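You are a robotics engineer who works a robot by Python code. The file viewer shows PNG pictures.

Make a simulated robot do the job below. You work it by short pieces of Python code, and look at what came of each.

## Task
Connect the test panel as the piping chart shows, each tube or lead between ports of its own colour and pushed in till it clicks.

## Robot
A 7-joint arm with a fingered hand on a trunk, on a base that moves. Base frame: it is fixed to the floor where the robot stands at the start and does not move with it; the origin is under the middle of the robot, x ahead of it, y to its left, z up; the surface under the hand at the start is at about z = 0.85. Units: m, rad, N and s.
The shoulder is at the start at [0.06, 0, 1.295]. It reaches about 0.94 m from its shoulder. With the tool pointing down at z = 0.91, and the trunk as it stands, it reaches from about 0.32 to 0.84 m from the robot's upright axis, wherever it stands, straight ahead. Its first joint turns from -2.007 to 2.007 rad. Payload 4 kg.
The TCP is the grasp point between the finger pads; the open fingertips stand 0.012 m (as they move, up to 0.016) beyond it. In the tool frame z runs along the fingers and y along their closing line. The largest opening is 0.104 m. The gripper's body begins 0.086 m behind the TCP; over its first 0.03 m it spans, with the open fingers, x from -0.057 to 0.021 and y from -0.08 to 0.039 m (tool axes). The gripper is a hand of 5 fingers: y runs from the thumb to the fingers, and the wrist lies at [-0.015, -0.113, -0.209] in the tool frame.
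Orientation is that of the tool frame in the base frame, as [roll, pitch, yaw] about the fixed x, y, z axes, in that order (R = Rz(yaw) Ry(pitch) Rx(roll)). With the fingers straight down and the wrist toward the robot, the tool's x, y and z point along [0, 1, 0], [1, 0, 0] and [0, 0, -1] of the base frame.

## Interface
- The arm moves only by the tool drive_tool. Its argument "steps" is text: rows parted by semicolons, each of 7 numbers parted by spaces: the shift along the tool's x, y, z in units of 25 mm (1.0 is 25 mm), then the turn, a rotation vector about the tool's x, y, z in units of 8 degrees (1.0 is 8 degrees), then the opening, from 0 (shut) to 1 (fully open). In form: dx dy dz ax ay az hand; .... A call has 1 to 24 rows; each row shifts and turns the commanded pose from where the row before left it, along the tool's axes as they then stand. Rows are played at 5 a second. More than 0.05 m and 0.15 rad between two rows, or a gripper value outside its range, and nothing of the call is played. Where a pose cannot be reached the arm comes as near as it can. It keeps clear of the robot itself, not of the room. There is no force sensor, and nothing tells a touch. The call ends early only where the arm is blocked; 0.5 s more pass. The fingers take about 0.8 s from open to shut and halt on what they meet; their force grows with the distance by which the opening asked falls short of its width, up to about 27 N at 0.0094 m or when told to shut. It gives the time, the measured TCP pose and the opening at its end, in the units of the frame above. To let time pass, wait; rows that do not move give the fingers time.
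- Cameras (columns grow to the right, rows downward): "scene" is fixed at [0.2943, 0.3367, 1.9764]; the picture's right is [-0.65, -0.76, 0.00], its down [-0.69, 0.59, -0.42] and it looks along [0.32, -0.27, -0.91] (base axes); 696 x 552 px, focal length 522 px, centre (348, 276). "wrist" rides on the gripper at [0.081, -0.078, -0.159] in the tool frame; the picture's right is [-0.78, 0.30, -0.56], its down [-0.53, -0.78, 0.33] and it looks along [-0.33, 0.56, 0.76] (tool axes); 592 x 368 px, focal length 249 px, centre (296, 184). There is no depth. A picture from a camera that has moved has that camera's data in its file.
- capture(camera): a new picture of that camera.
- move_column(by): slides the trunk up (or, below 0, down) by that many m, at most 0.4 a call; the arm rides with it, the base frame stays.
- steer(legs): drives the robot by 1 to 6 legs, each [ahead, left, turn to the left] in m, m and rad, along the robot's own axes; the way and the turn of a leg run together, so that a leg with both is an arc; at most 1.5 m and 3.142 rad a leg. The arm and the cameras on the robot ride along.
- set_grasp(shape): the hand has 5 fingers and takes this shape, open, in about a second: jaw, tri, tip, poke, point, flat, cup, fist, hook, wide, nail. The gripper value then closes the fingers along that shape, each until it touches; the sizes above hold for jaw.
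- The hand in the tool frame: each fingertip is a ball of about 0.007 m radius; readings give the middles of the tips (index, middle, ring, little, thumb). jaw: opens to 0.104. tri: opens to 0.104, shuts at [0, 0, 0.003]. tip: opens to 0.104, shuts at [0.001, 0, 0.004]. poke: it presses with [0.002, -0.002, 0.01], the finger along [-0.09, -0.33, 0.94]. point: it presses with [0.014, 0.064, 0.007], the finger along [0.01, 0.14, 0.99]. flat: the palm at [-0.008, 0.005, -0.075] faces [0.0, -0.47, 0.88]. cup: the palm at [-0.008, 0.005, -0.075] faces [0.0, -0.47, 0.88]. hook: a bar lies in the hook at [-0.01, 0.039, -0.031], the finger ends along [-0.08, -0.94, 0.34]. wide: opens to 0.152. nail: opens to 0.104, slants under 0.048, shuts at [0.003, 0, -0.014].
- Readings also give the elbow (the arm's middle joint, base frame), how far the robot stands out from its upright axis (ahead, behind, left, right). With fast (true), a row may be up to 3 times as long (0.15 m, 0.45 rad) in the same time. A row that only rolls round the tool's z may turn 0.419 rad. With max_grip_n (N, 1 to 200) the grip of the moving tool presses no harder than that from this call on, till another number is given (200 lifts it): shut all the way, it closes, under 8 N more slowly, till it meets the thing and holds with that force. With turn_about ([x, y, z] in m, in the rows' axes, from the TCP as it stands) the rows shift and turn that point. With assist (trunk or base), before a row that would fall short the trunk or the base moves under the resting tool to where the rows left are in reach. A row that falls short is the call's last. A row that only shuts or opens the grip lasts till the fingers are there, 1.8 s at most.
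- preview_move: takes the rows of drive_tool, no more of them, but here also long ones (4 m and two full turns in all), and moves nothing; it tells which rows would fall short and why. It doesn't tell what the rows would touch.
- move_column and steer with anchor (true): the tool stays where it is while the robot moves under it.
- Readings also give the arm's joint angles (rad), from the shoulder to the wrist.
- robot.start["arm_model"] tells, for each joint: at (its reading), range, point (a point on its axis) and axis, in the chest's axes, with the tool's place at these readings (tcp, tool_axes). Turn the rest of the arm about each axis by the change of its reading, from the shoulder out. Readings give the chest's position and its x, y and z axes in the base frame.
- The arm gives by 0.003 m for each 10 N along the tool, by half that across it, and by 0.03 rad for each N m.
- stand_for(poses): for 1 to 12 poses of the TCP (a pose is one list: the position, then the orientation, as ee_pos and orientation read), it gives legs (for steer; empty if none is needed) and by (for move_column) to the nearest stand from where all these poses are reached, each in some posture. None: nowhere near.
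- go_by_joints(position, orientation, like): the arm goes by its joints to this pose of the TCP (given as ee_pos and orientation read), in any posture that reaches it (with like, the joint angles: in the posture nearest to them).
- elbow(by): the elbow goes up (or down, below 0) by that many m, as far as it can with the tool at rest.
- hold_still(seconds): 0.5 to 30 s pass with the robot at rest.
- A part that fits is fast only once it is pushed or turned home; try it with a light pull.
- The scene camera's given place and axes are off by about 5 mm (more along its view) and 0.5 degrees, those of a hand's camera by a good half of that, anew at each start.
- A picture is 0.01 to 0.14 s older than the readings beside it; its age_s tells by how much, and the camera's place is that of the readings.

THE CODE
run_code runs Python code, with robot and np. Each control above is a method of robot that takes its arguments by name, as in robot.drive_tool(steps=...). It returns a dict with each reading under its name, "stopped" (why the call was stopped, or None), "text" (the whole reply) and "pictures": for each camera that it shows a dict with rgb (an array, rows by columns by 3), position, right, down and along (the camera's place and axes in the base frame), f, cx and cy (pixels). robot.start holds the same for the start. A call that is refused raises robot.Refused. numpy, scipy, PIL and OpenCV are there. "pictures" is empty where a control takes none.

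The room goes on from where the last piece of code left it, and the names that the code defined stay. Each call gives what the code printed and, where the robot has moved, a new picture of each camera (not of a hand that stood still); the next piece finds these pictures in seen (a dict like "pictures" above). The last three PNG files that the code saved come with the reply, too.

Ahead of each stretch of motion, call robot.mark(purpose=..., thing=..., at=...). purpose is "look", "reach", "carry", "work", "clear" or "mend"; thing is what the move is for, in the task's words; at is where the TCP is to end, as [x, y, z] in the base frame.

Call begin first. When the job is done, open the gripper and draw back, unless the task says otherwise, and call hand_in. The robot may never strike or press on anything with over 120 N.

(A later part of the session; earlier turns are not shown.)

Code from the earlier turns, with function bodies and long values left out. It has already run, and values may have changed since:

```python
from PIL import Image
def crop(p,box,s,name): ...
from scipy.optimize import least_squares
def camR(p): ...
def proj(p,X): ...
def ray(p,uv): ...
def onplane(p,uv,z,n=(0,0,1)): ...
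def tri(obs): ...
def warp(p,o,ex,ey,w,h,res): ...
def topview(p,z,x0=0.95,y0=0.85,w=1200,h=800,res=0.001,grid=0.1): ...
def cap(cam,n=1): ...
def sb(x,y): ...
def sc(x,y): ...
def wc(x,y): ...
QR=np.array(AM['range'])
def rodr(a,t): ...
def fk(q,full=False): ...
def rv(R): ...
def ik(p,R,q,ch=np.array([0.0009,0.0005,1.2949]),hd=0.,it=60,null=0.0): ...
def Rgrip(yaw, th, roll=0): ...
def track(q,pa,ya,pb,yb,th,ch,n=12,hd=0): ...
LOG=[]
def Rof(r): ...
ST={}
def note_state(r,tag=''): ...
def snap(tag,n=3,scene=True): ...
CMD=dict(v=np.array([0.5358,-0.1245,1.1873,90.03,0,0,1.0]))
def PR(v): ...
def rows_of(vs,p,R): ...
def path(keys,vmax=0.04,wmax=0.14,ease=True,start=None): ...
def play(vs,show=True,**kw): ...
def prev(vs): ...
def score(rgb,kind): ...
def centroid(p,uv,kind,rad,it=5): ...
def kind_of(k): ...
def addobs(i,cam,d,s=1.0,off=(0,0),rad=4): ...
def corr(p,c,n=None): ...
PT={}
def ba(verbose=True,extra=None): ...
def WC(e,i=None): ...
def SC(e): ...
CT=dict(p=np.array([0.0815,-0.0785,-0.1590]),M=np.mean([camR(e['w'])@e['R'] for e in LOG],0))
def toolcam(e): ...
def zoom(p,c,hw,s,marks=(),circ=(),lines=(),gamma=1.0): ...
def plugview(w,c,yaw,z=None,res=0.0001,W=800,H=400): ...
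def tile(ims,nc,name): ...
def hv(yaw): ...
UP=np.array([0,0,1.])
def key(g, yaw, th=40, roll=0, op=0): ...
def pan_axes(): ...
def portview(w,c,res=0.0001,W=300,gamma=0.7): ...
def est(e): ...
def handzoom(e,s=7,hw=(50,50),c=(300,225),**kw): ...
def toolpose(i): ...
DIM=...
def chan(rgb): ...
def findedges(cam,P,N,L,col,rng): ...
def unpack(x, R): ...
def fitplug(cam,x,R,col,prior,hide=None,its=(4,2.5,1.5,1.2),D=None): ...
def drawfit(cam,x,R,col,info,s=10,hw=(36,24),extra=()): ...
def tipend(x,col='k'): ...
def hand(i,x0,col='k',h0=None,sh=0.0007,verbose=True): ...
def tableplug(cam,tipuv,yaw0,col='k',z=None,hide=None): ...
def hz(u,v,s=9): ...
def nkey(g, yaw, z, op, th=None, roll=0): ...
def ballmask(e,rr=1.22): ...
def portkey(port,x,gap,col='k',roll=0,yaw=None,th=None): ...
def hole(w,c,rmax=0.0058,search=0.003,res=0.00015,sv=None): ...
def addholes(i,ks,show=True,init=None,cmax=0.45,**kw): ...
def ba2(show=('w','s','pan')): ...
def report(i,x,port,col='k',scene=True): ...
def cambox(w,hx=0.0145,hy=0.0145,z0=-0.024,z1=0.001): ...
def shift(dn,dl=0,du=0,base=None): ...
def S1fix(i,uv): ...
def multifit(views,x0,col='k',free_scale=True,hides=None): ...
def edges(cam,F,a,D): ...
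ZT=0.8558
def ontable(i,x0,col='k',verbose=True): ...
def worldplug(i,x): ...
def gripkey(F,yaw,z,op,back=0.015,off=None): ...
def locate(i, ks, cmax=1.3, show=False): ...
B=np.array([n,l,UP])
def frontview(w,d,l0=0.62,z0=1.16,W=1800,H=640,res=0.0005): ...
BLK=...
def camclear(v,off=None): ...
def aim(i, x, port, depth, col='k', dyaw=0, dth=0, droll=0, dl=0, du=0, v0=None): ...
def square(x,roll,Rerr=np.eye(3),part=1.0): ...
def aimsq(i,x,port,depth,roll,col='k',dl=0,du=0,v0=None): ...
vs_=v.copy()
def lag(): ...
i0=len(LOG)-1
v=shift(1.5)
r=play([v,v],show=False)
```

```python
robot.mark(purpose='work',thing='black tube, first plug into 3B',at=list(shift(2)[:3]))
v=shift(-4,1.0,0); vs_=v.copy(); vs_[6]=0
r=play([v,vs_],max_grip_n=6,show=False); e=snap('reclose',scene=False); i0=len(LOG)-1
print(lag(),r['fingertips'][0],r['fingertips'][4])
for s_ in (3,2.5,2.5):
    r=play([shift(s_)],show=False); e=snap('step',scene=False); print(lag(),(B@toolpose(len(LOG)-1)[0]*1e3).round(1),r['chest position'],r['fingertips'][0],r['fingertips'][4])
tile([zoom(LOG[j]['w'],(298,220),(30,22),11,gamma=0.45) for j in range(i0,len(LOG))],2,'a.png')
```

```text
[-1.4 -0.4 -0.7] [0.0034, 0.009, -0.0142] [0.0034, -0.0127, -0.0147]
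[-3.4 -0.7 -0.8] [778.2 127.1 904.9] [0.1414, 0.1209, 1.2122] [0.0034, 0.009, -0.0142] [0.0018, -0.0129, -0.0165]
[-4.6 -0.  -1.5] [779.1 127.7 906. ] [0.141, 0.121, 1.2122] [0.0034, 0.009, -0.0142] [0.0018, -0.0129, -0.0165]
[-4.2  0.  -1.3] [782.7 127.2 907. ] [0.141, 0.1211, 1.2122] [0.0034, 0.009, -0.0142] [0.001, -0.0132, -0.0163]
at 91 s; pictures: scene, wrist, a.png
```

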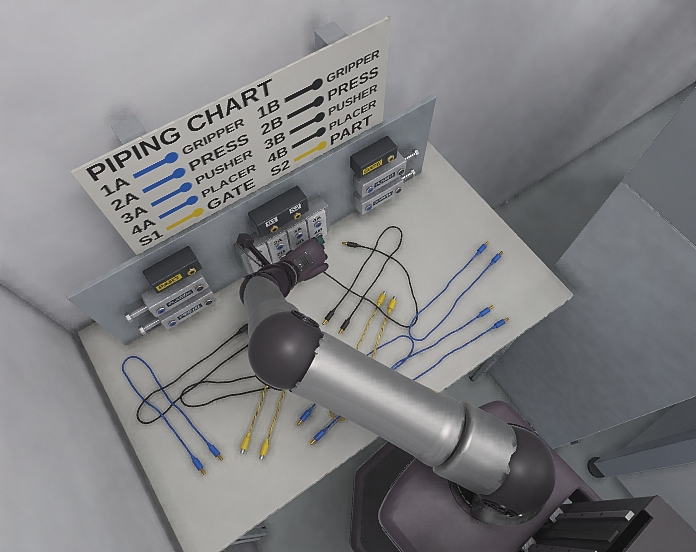

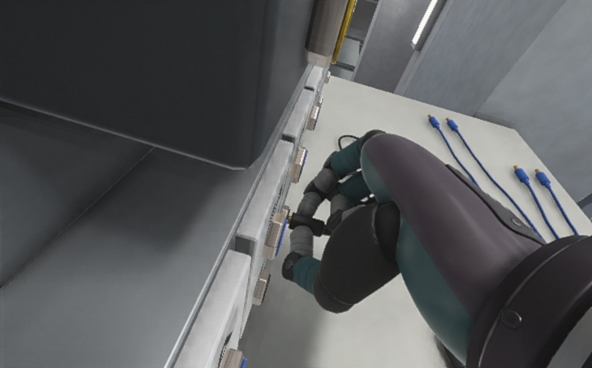

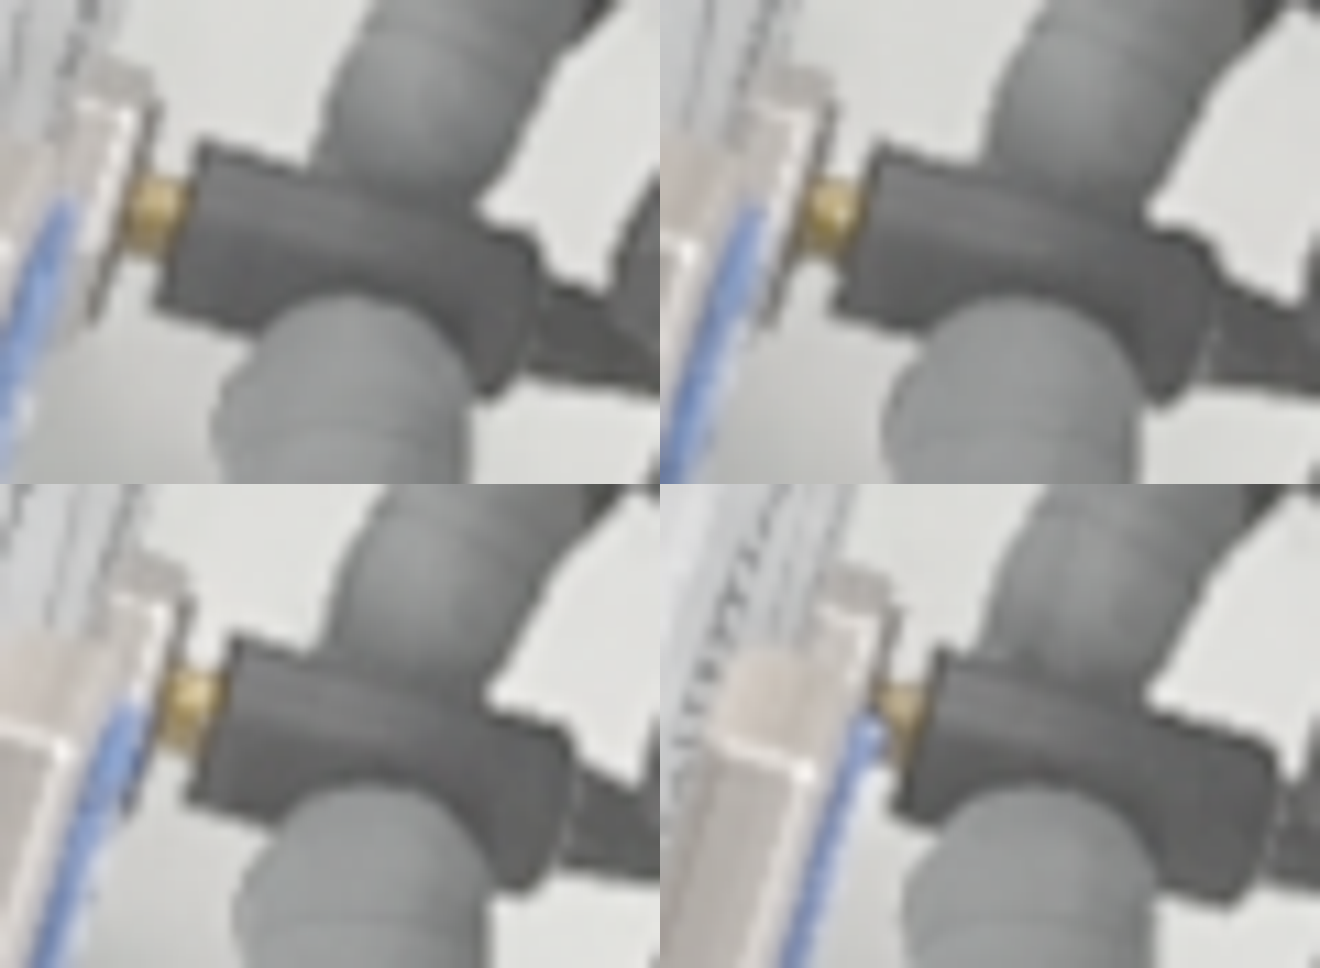

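```python
v0=shift(-3); v0[6]=0.17; v=shift(-8); v[6]=0.17; vs_=v.copy(); vs_[6]=0
r=play([v0,v,vs_],max_grip_n=200,show=False); e=snap('reclose',scene=False); i0=len(LOG)-1; print(lag(),(B@toolpose(len(LOG)-1)[0]*1e3).round(1))
r=play([shift(4),shift(8,0.3),shift(11,0.6),shift(13,0.8)],show=False); e=snap('home',scene=False); print(lag(),(B@toolpose(len(LOG)-1)[0]*1e3).round(1))
tile([zoom(LOG[j]['w'],(298,220),(30,22),11,gamma=0.45) for j in range(i0,len(LOG))],2,'a.png')
```

```text
[-1.5 -0.8 -2.6] [779.8 127.5 905.3]
[-9.4 -2.1 -1.4] [782.8 126.6 906.3]
at 94 s; pictures: scene, wrist, a.png
```

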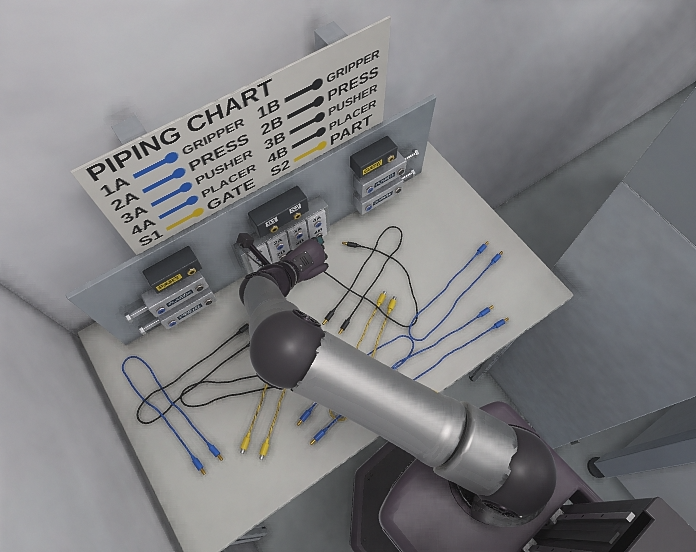

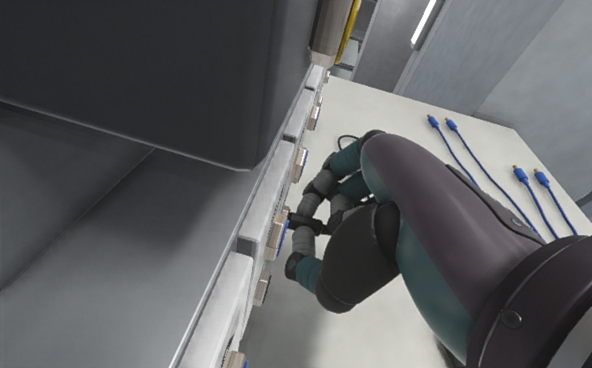

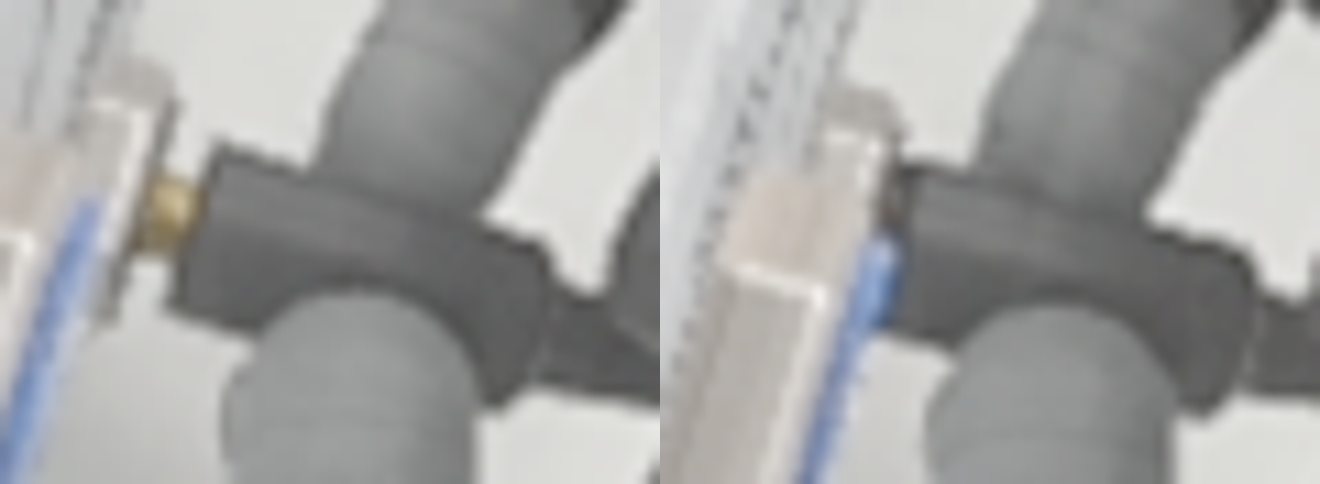

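```python
r=play([shift(-5),shift(-9),shift(-11.5,-0.8)],show=False); e=snap('lightpull',scene=False); i0=len(LOG)-1; print(lag())
robot.mark(purpose='clear',thing='black tube, first plug',at=list(shift(-45,0,45)[:3]))
v=shift(1.5); v[6]=0.22
r=play([v,v],show=False); e=snap('released',scene=False); print(lag())
v1=shift(-10,8,22); v2=shift(-45,12,45); v2[5]=0; v2[4]=30; v2[3]=5
r=play(path([v1,v2],vmax=0.025,wmax=0.1)); e=snap('clear3B')
tile([zoom(LOG[j]['w'],(298,220),(30,26),11,gamma=0.45) for j in (i0,i0+1)],2,'a.png'); crop(e['w'],(0,0,592,368),2.4,'b.png')
```

```text
[ 1.5 -1.3 -1.2]
[-0.1 -1.8 -1.6]
t 97.7 pos [0.7458 0.0573 0.9508] err mm [-3.  -0.3 -1.5] deg [-0.04  0.09  0.37] open 0.0236 q [-0.59  0.98 -0.63  1.83  1.96 -0.24 -0.06] elb [0.4398, 0.2808, 1.4009] chest [0.1419, 0.1201, 1.2056]
at 98 s; pictures: scene, wrist, a.png, b.png
```

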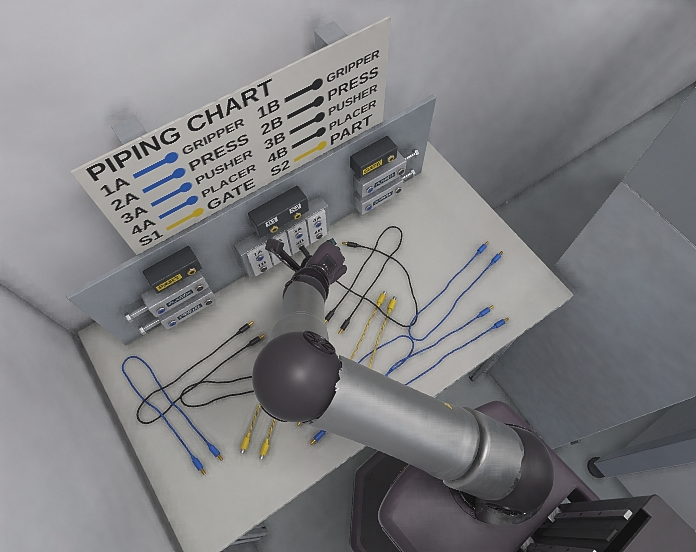

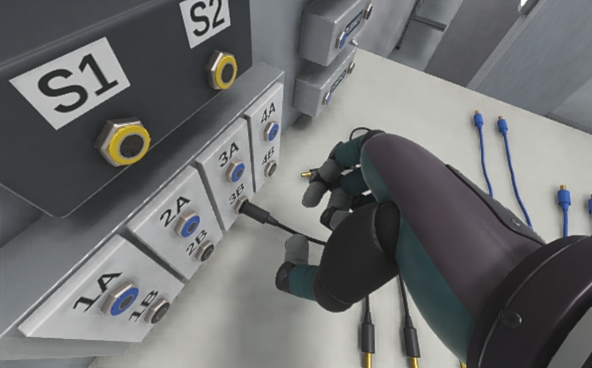

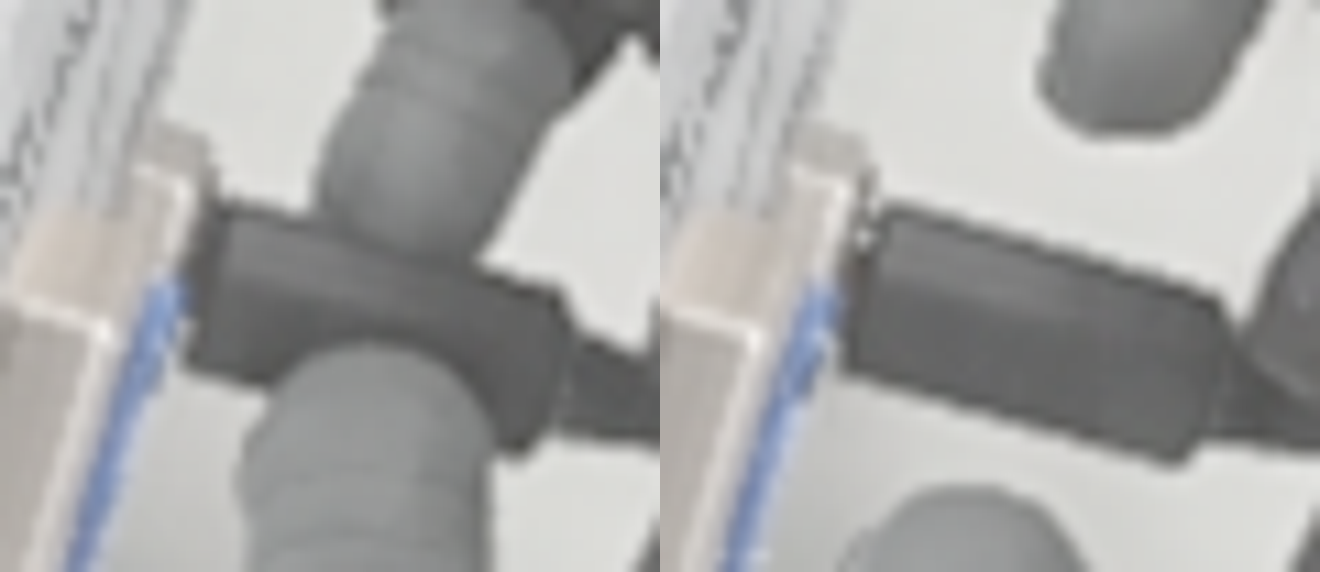

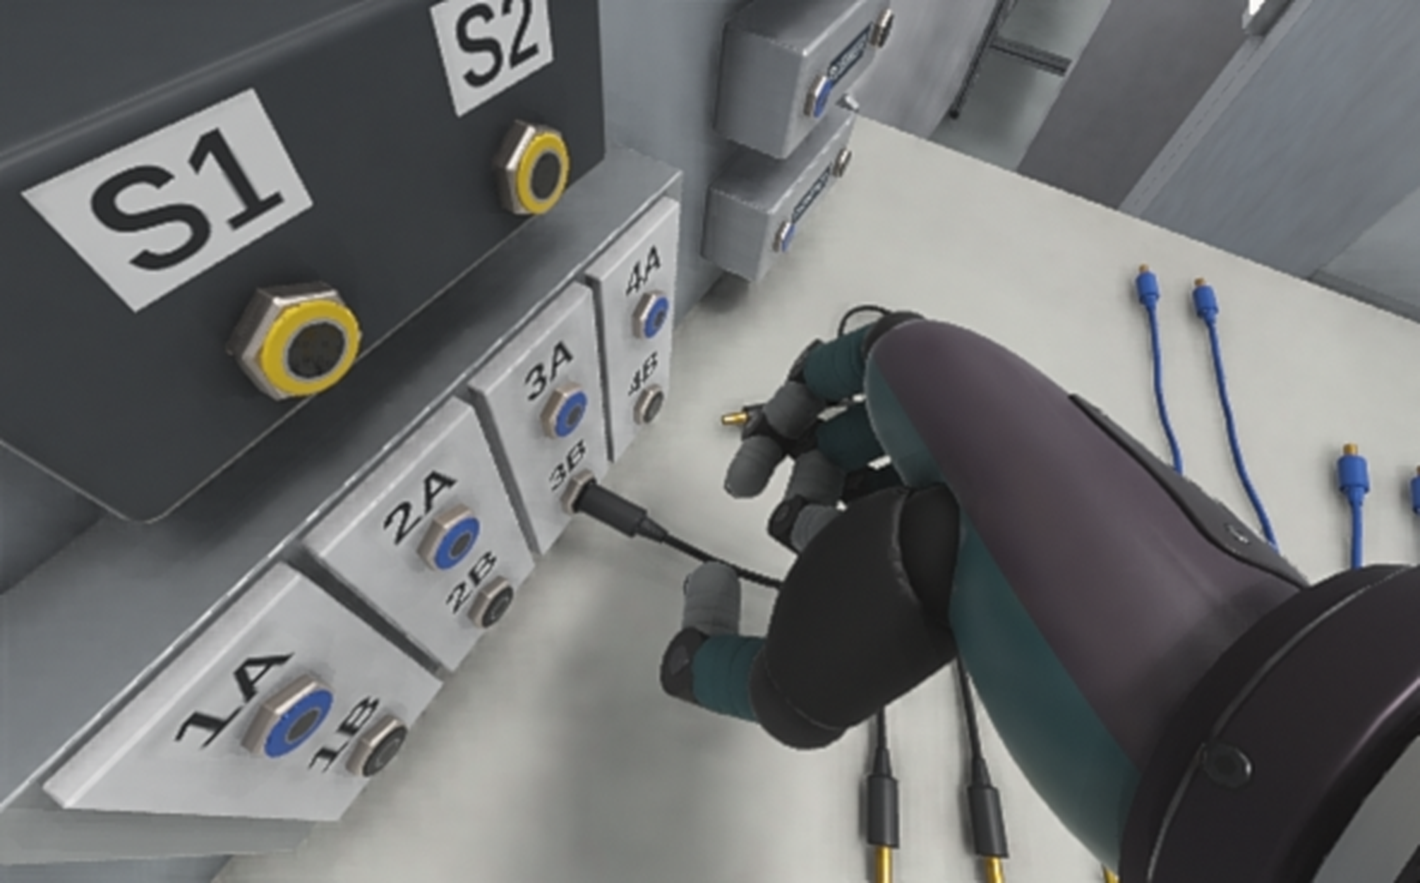

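```python
i=len(LOG)-1
ims=locate(i,['S1','S2','1A','2A','3A','4A','1B','2B'],cmax=0.8); 
def fitbody(cam,x0,col='k',hide=None,prior=None):
    D=DIM[col]; x=np.array(x0,float); RB=B.T
    for rng in (3,2,1.5,1.2):
        P,N,L=edges(cam,*unpack(x,RB),D); m,nn,st=findedges(cam,P,N,L,col,rng); L=np.array(L); ok=~np.isnan(m[:,0])&np.isin(L,['body','front','rear'])
        if hide is not None: ok&=~hide(proj(cam,P))
        f=lambda x:np.r_[((proj(cam,edges(cam,*unpack(x,RB),D)[0])-m)*nn).sum(1)[ok]/0.3,prior(x)]
        s=least_squares(f,x,loss='cauchy',f_scale=1.5,x_scale=[1e-3]*3+[0.03]*2); x=s.x
    res=s.fun[:ok.sum()]*0.3
    return x,dict(m=m[ok],res={str(k):(int((L[ok]==k).sum()),round(float(np.median(res[L[ok]==k])),2)) for k in set(L[ok])})
n,l=pan_axes(); B=np.array([n,l,UP]); c=B@PT['3B']; ims=[]
for j in [j for j,e in enumerate(LOG) if e['tag'] in('open3B','released','clear3B')]:
    w=WC(LOG[j],j); g0=0.001 if j>=i-1 else 0.0032
    x_,info=fitbody(w,[c[0]-g0,c[1],c[2],0,0],prior=lambda x:[(x[2]-c[2])/0.02,x[4]/0.02],hide=ballmask(LOG[j]) and None); print(j,LOG[j]['tag'],((x_[:3]-c)*1e3).round(1),np.degrees(x_[3:]).round(1),info['res'])
    ims.append(drawfit(w,x_,B.T,'k',info))
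    x_,info=fitbody(w,[c[0]-g0,c[1],c[2],0,0],prior=lambda x:[(x[2]-c[2])/0.0001,x[4]/0.02]); print('   z fixed',((x_[:3]-c)*1e3).round(1),np.degrees(x_[3:]).round(1),info['res'])
tile(ims,2,'a.png')
s=SC(LOG[i]); zoom(s,proj(s,PT['3B']),(16,16),24,gamma=0.6,marks=[PT['3B'],PT['3B']-0.024*n]).save('b.png')
```

```text
resid {'S1': [-0.0, -0.2], 'S2': [-0.1, -0.1], '1A': [0.1, 0.0], '2A': [0.0, 0.1], '3A': [0.1, 0.0], '4A': [-0.1, 0.2], '1B': [-0.1, -0.0], '2B': [-0.0, 0.0]} nz [ 0.0001 -0.0002 -0.0004  0.0005 -0.0001  0.0001]
48 open3B [-2.8 -0.4 -1.2] [-0.3  0.3] {'front': (6, 0.01), 'rear': (3, 0.01), 'body': (30, 0.0)}
   z fixed [-2.7  0.4 -0. ] [-0.6 -0.1] {'front': (6, 0.1), 'rear': (3, 0.19), 'body': (30, 0.07)}
62 released [-3.1  0.2 -1. ] [ 0.9 -0.3] {'front': (6, 0.0), 'rear': (3, 0.05), 'body': (32, -0.04)}
   z fixed [-3.   0.9 -0. ] [ 0.5 -0.6] {'front': (6, 0.05), 'rear': (3, 0.21), 'body': (32, 0.03)}
70 released [-1.5 -1.  -0.7] [ 0.8 -0.4] {'front': (6, 0.17), 'rear': (6, 0.24), 'body': (32, -0.08)}
   z fixed [-1.4 -0.5 -0. ] [ 0.8 -0.4] {'front': (6, 0.27), 'rear': (6, 0.33), 'body': (32, -0.04)}
71 clear3B [ 0.1 -0.7 -0.8] [1.1 0.1] {'rear': (6, -0.0), 'body': (32, -0.01)}
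   z fixed [-0.1 -0.4 -0. ] [1.2 0.1] {'rear': (6, -0.0), 'body': (32, 0.02)}
at 98 s; pictures: a.png, b.png
```

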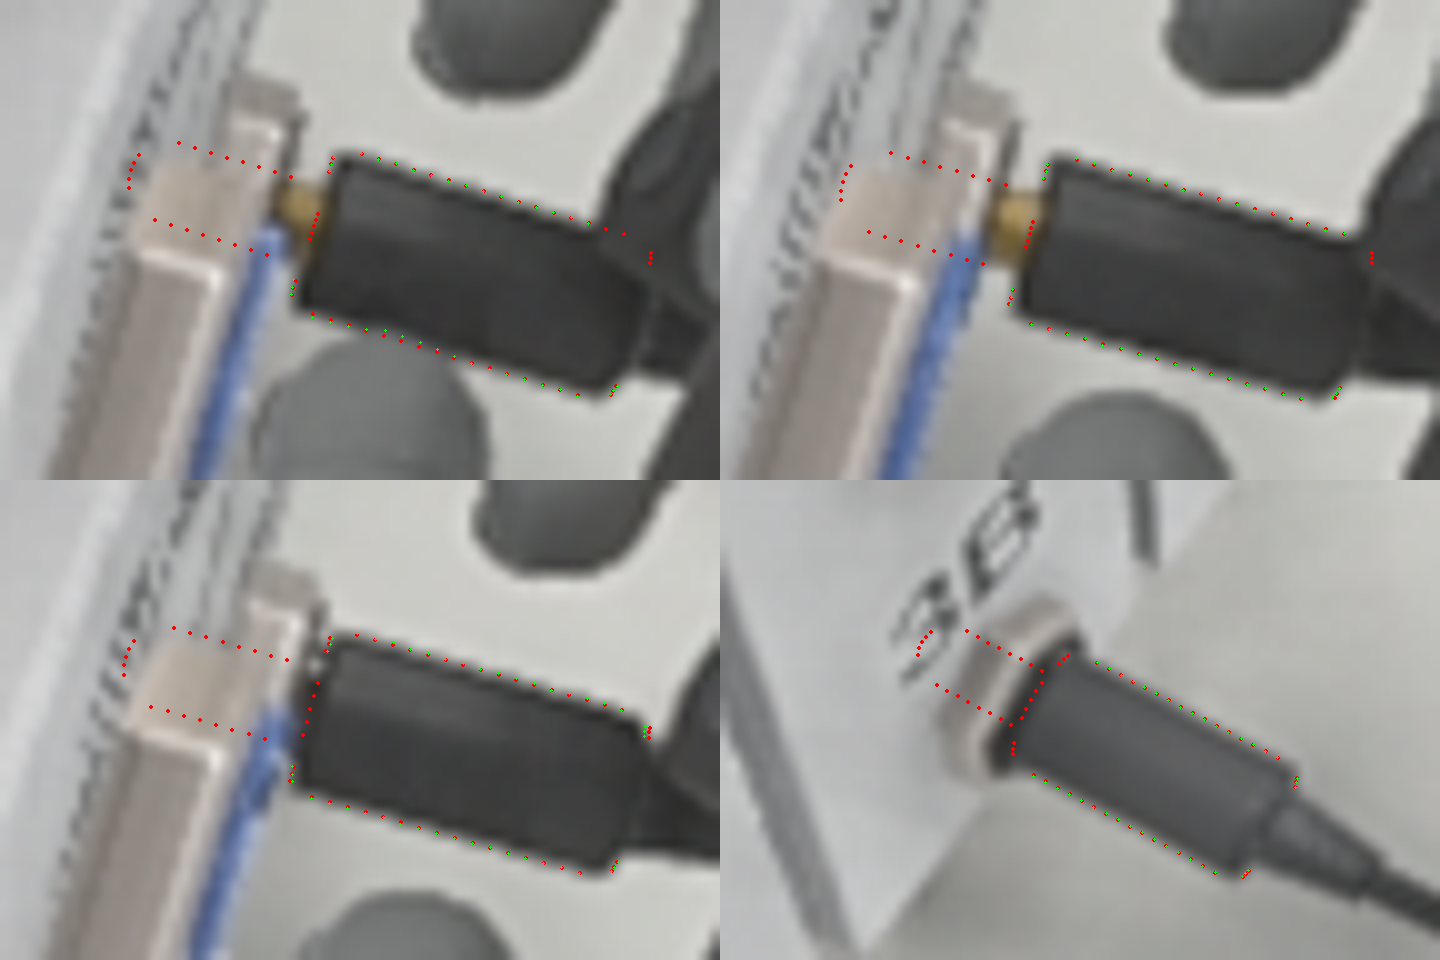

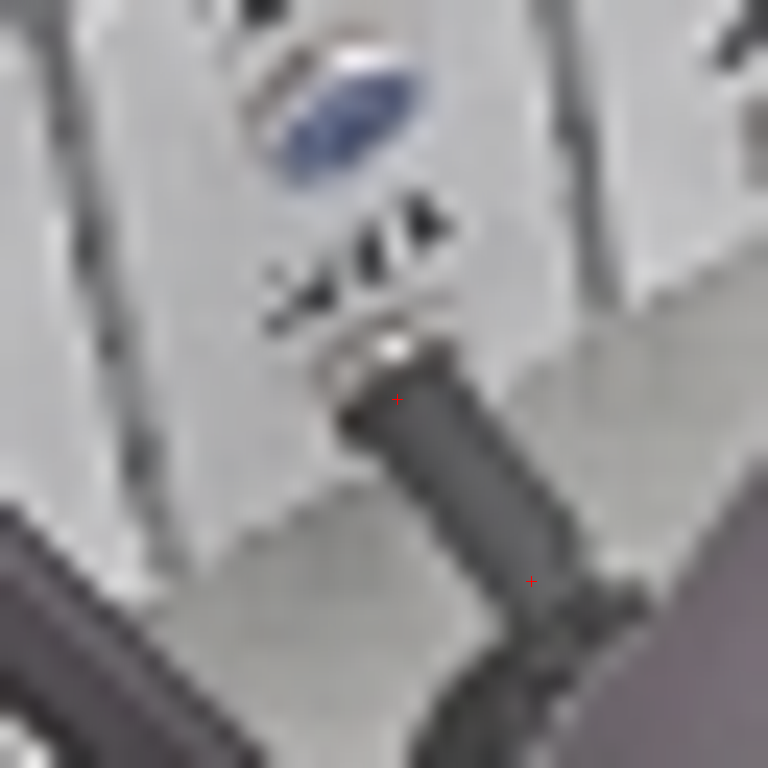

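```python
j=[k for k,e in enumerate(LOG) if e['tag']=='re_20'][0]; j2=[k for k,e in enumerate(LOG) if e['tag']=='setdown'][0]
tile([zoom(LOG[j]['w'],(375,115),(60,40),6,gamma=0.7),zoom(LOG[j2]['w'],(375,95),(60,40),6,gamma=0.7),zoom(LOG[j2]['w'],(510,160),(60,40),6,gamma=0.7),zoom(LOG[2]['w'],(70,235),(60,40),6,gamma=0.7)],2,'a.png')
tile([zoom(LOG[0]['s'],(170,390),(50,45),8,gamma=0.8),zoom(LOG[0]['s'],(275,375),(50,45),8,gamma=0.8),zoom(LOG[0]['s'],(375,370),(50,45),8,gamma=0.8),zoom(LOG[3]['w'],(60,323),(50,45),8,gamma=0.8)],2,'b.png')
```

```text
at 98 s; pictures: a.png, b.png
```

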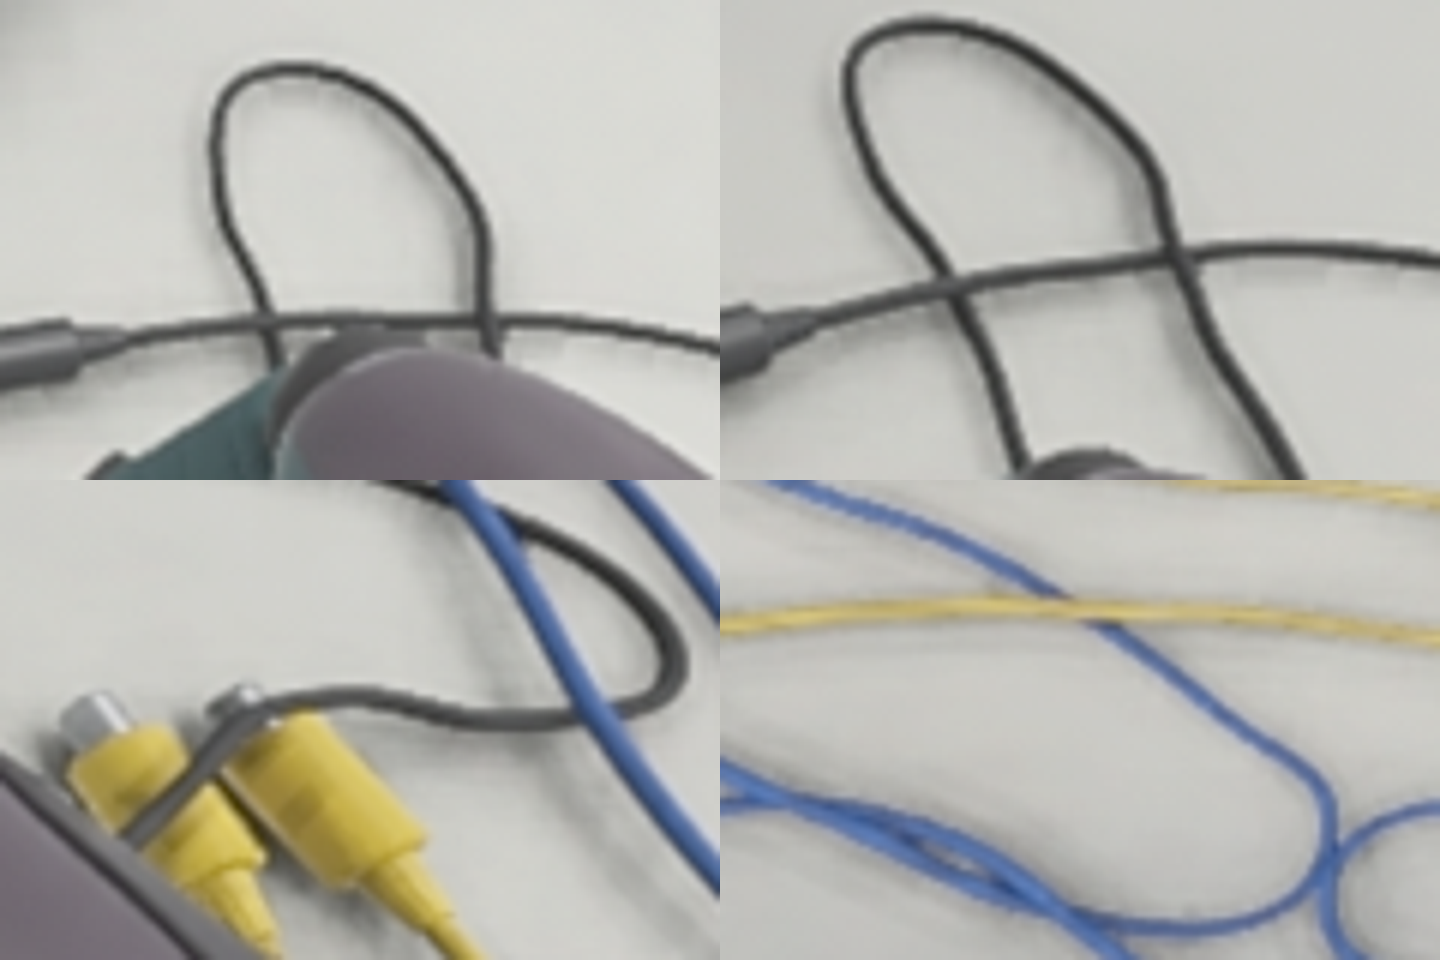

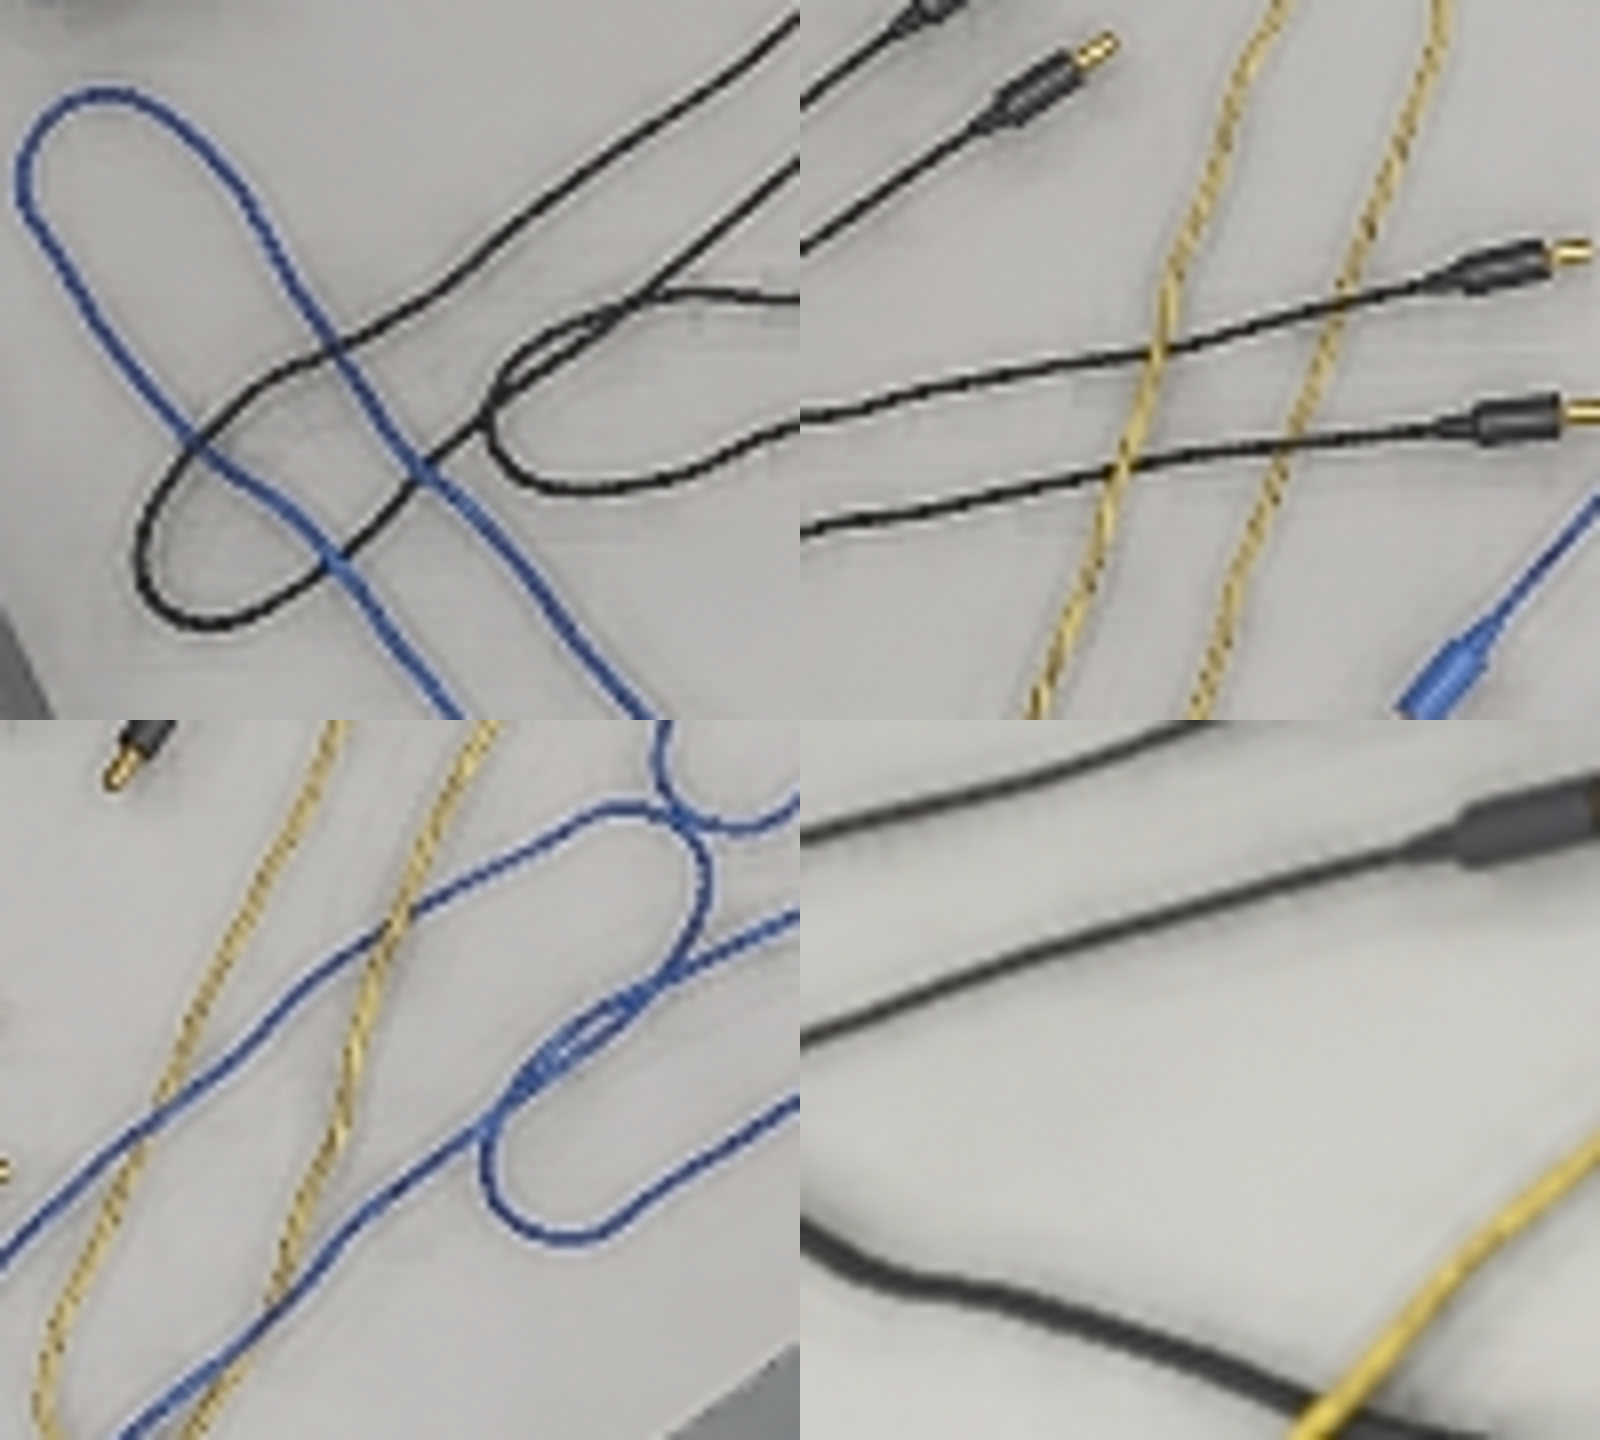

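```python
e=snap('ctx')
print(e.keys())
```

```text
dict_keys(['tag', 'w', 's', 'p', 'R', 'tips', 'op', 'q'])
at 98 s; pictures: none, as the robot has not moved
```

```python
e=LOG[-1]
Image.fromarray(e['s']['rgb']).resize((1392,1104),Image.BICUBIC).save('s.png')
topview(SC(e),0.856,x0=0.95,y0=0.7,w=1400,h=800,res=0.00085).save('top.png')
Image.fromarray(e['w']['rgb']).resize((1184,736),Image.BICUBIC).save('w.png')
print(BLK, CT)
```

```text
[(0.7955, 0.097, 0.216, 1.036, 1.086), (0.7955, -0.131, -0.033, 1.046, 1.086), (0.7955, 0.349, 0.447, 1.046, 1.086), (0.7955, 0.05, 0.265, 0.897, 1.012), (0.7955, -0.163, -0.04, 0.89, 1.015), (0.7955, 0.355, 0.48, 0.89, 1.015), (0.824, -0.26, 0.6, 0.85, 1.38)] {'p': array([ 0.081, -0.078, -0.159]), 'M': array([[-0.776 ,  0.2965, -0.5567],
       [-0.535 , -0.7769,  0.332 ],
       [-0.3341,  0.5555,  0.7615]])}
at 98 s; pictures: s.png, top.png, w.png
```

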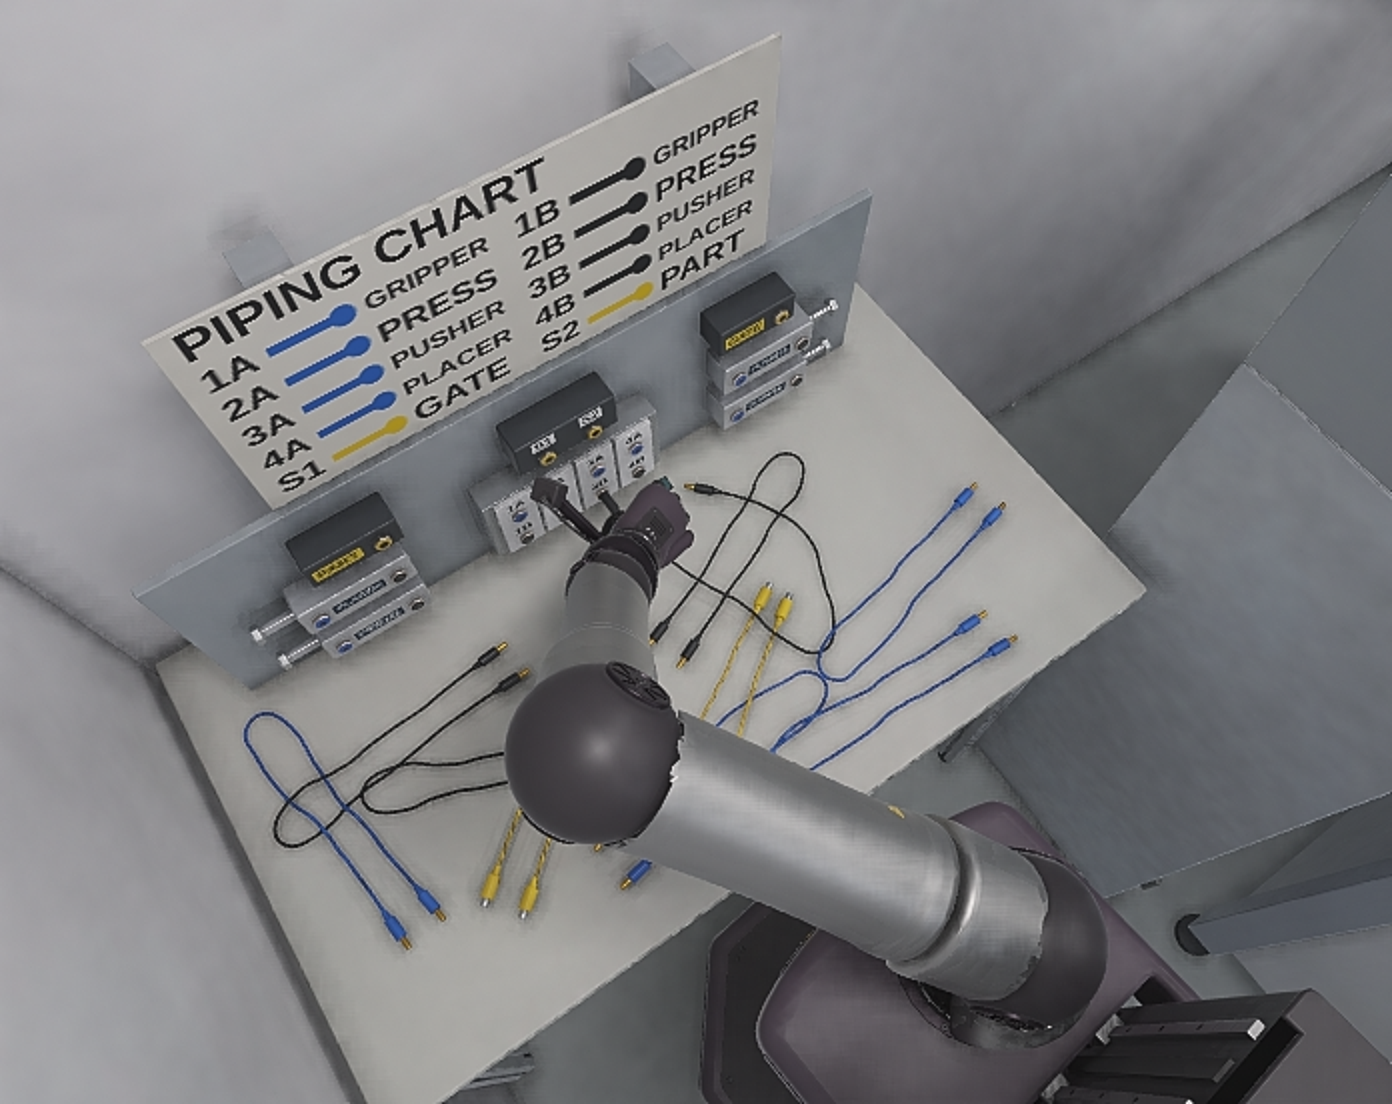

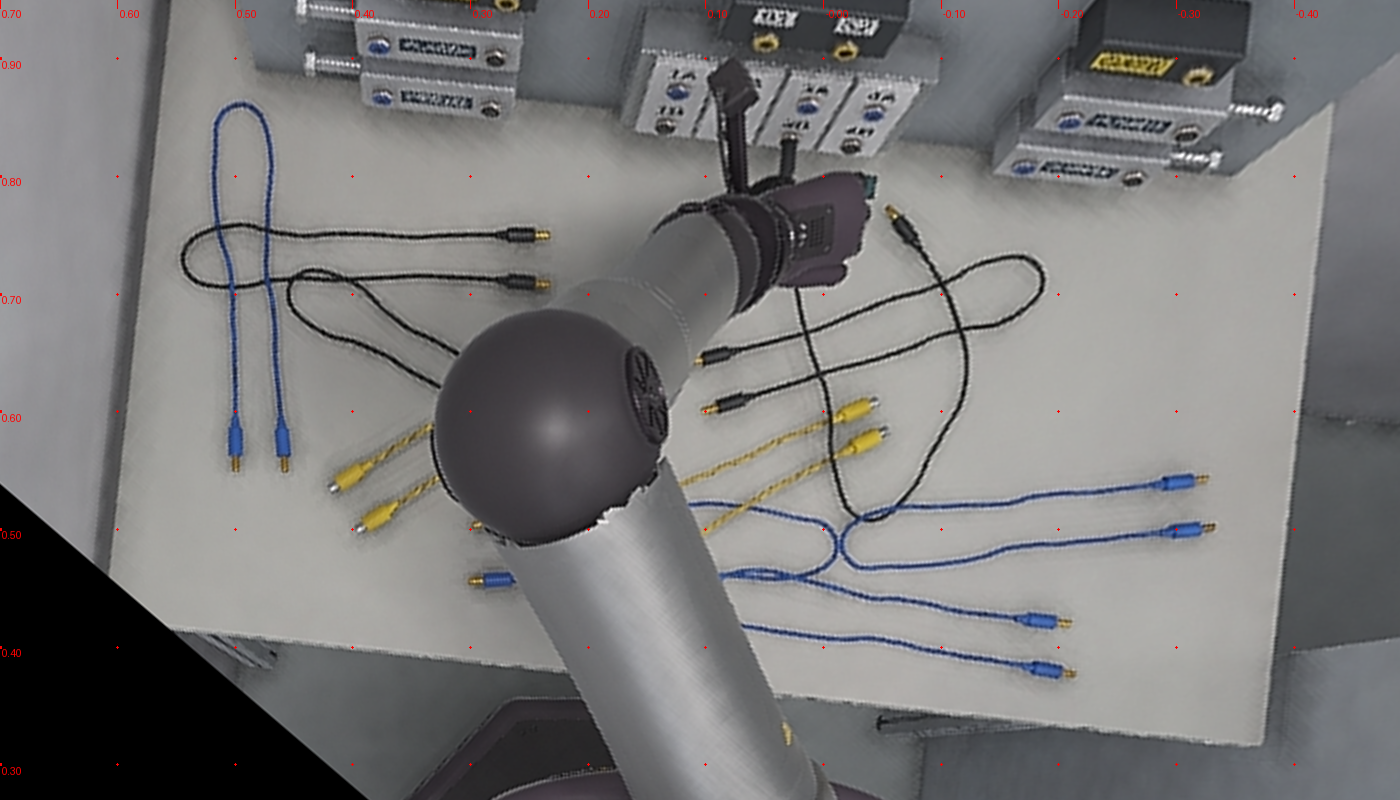

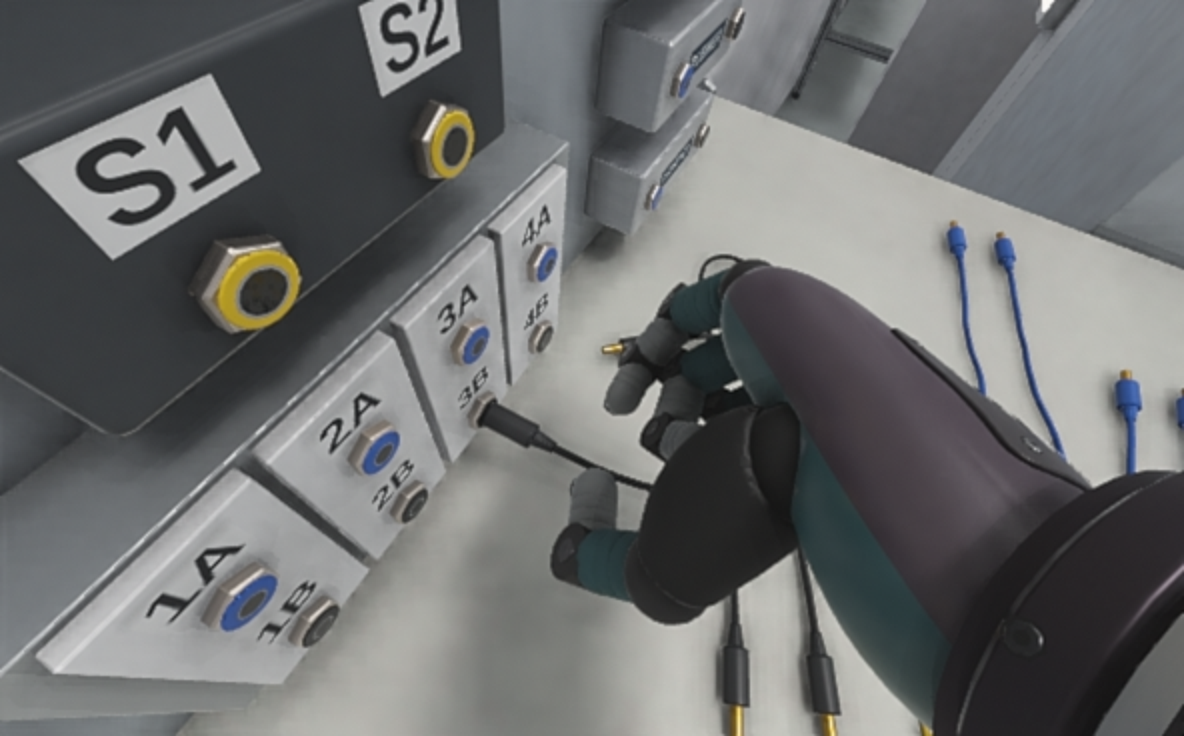

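```python
i=len(LOG)-1; e=LOG[i]; w=WC(e,i); s=SC(e)
for k in ['tK3a','tK3b','tK4a']: print(k,proj(w,PT[k]),proj(s,PT[k]))
F=PT['tK3a']-0.00675*hv(107); F[2]=ZT
hov=gripkey(F,110,0.878,0.23)
keys=[[0.715,0.07,0.965,30,42,0,0.23],[0.67,0.085,0.94,80,40,0,0.23],hov]
vs=path(keys); prev(vs)
print(robot.preview_move(steps='; '.join(rows_of(vs,*PR(CMD['v'])))).keys())
# joint simulation
def simq(vs,q=None,show=True):
    q=ST['q'].copy() if q is None else q; ch=np.array(ST['r']['chest position']); out=[]
    for v in vs:
        q,er=ik(*PR(v),q,ch,0,it=25,null=0.3); out.append(q)
        if show: print(np.round(v[:6],3),q.round(2),round(er,4))
    return out
simq(vs); print(QR)
```

```text
tK3a [370.4926 361.919 ] [324.7588 322.1209]
tK3b [415.9282 365.6756] [340.4814 331.0318]
tK4a [307.3858 174.748 ] [344.9281 243.4585]
15 rows: every row is in reach
fingertips at the last pose, as now bent (base frame): [[0.67, 0.095, 0.89], [0.658, 0.062, 0.913], [0.661, 0.044, 0.912], [0.665, 0.032, 0.912], [0.635, 0.081, 0.891]]
dict_keys(['stopped', 'text', 'every row is in reach', 'fingertips at the last pose, as now bent (base frame)', 'pictures'])
[ 0.744  0.059  0.955  8.254 32.276 -0.   ] [-0.76  1.1  -0.87  1.88  1.76 -0.02  0.27] 0.0
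[ 0.734  0.063  0.96  14.858 36.689 -0.   ] [-1.01  1.54 -1.27  1.99  2.22  0.5   0.16] 0.0
[ 0.725  0.067  0.964 21.912 40.319 -0.   ] [-1.05  1.73 -1.36  2.07  2.49  0.75  0.04] 0.0
[ 0.715  0.07   0.965 29.633 41.996 -0.   ] [-1.02  1.8  -1.37  2.12  2.67  0.95 -0.11] 0.0
[ 0.707  0.073  0.964 37.576 41.946  0.   ] [-0.95  1.75 -1.34  2.14  2.75  1.09 -0.34] 0.0
[ 0.699  0.075  0.962 45.517 41.784  0.   ] [-0.83  1.61 -1.25  2.15  2.76  1.21 -0.63] 0.0
[ 0.691  0.078  0.958 53.456 41.525  0.   ] [-0.68  1.43 -1.13  2.13  2.67  1.28 -0.94] 0.0
[ 0.684  0.08   0.954 61.392 41.176  0.   ] [-0.51  1.26 -0.99  2.1   2.53  1.3  -1.21] 0.0
[ 0.678  0.082  0.949 69.323 40.738  0.   ] [-0.34  1.15 -0.86  2.05  2.37  1.29 -1.41] 0.0
[ 0.672  0.084  0.942 77.248 40.207  0.   ] [-0.19  1.09 -0.74  2.    2.2   1.26 -1.55] 0.0
[ 0.667  0.086  0.934 85.131 39.286  0.   ] [-0.08  1.06 -0.63  1.93  2.05  1.23 -1.64] 0.0
[ 0.662  0.089  0.921 92.793 37.212  0.   ] [ 0.    1.06 -0.55  1.87  1.91  1.19 -1.72] 0.0
[  0.658   0.091   0.904 100.208  34.371   0.   ] [ 0.06  1.07 -0.48  1.81  1.81  1.15 -1.79] 0.0
[  0.654   0.093   0.885 107.47   31.153   0.   ] [ 0.09  1.1  -0.42  1.76  1.71  1.1  -1.86] 0.0
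[  0.653   0.093   0.878 110.     30.      0.   ] [ 0.13  1.1  -0.37  1.74  1.66  1.06 -1.89] 0.0
[[-1.9548  1.9548]
 [-0.3142  2.7053]
 [-2.5656  2.5656]
 [ 0.0349  2.6529]
 [-2.8623  2.8623]
 [-2.0071  2.0071]
 [-3.002   3.002 ]]
at 98 s; pictures: scene, wrist
```

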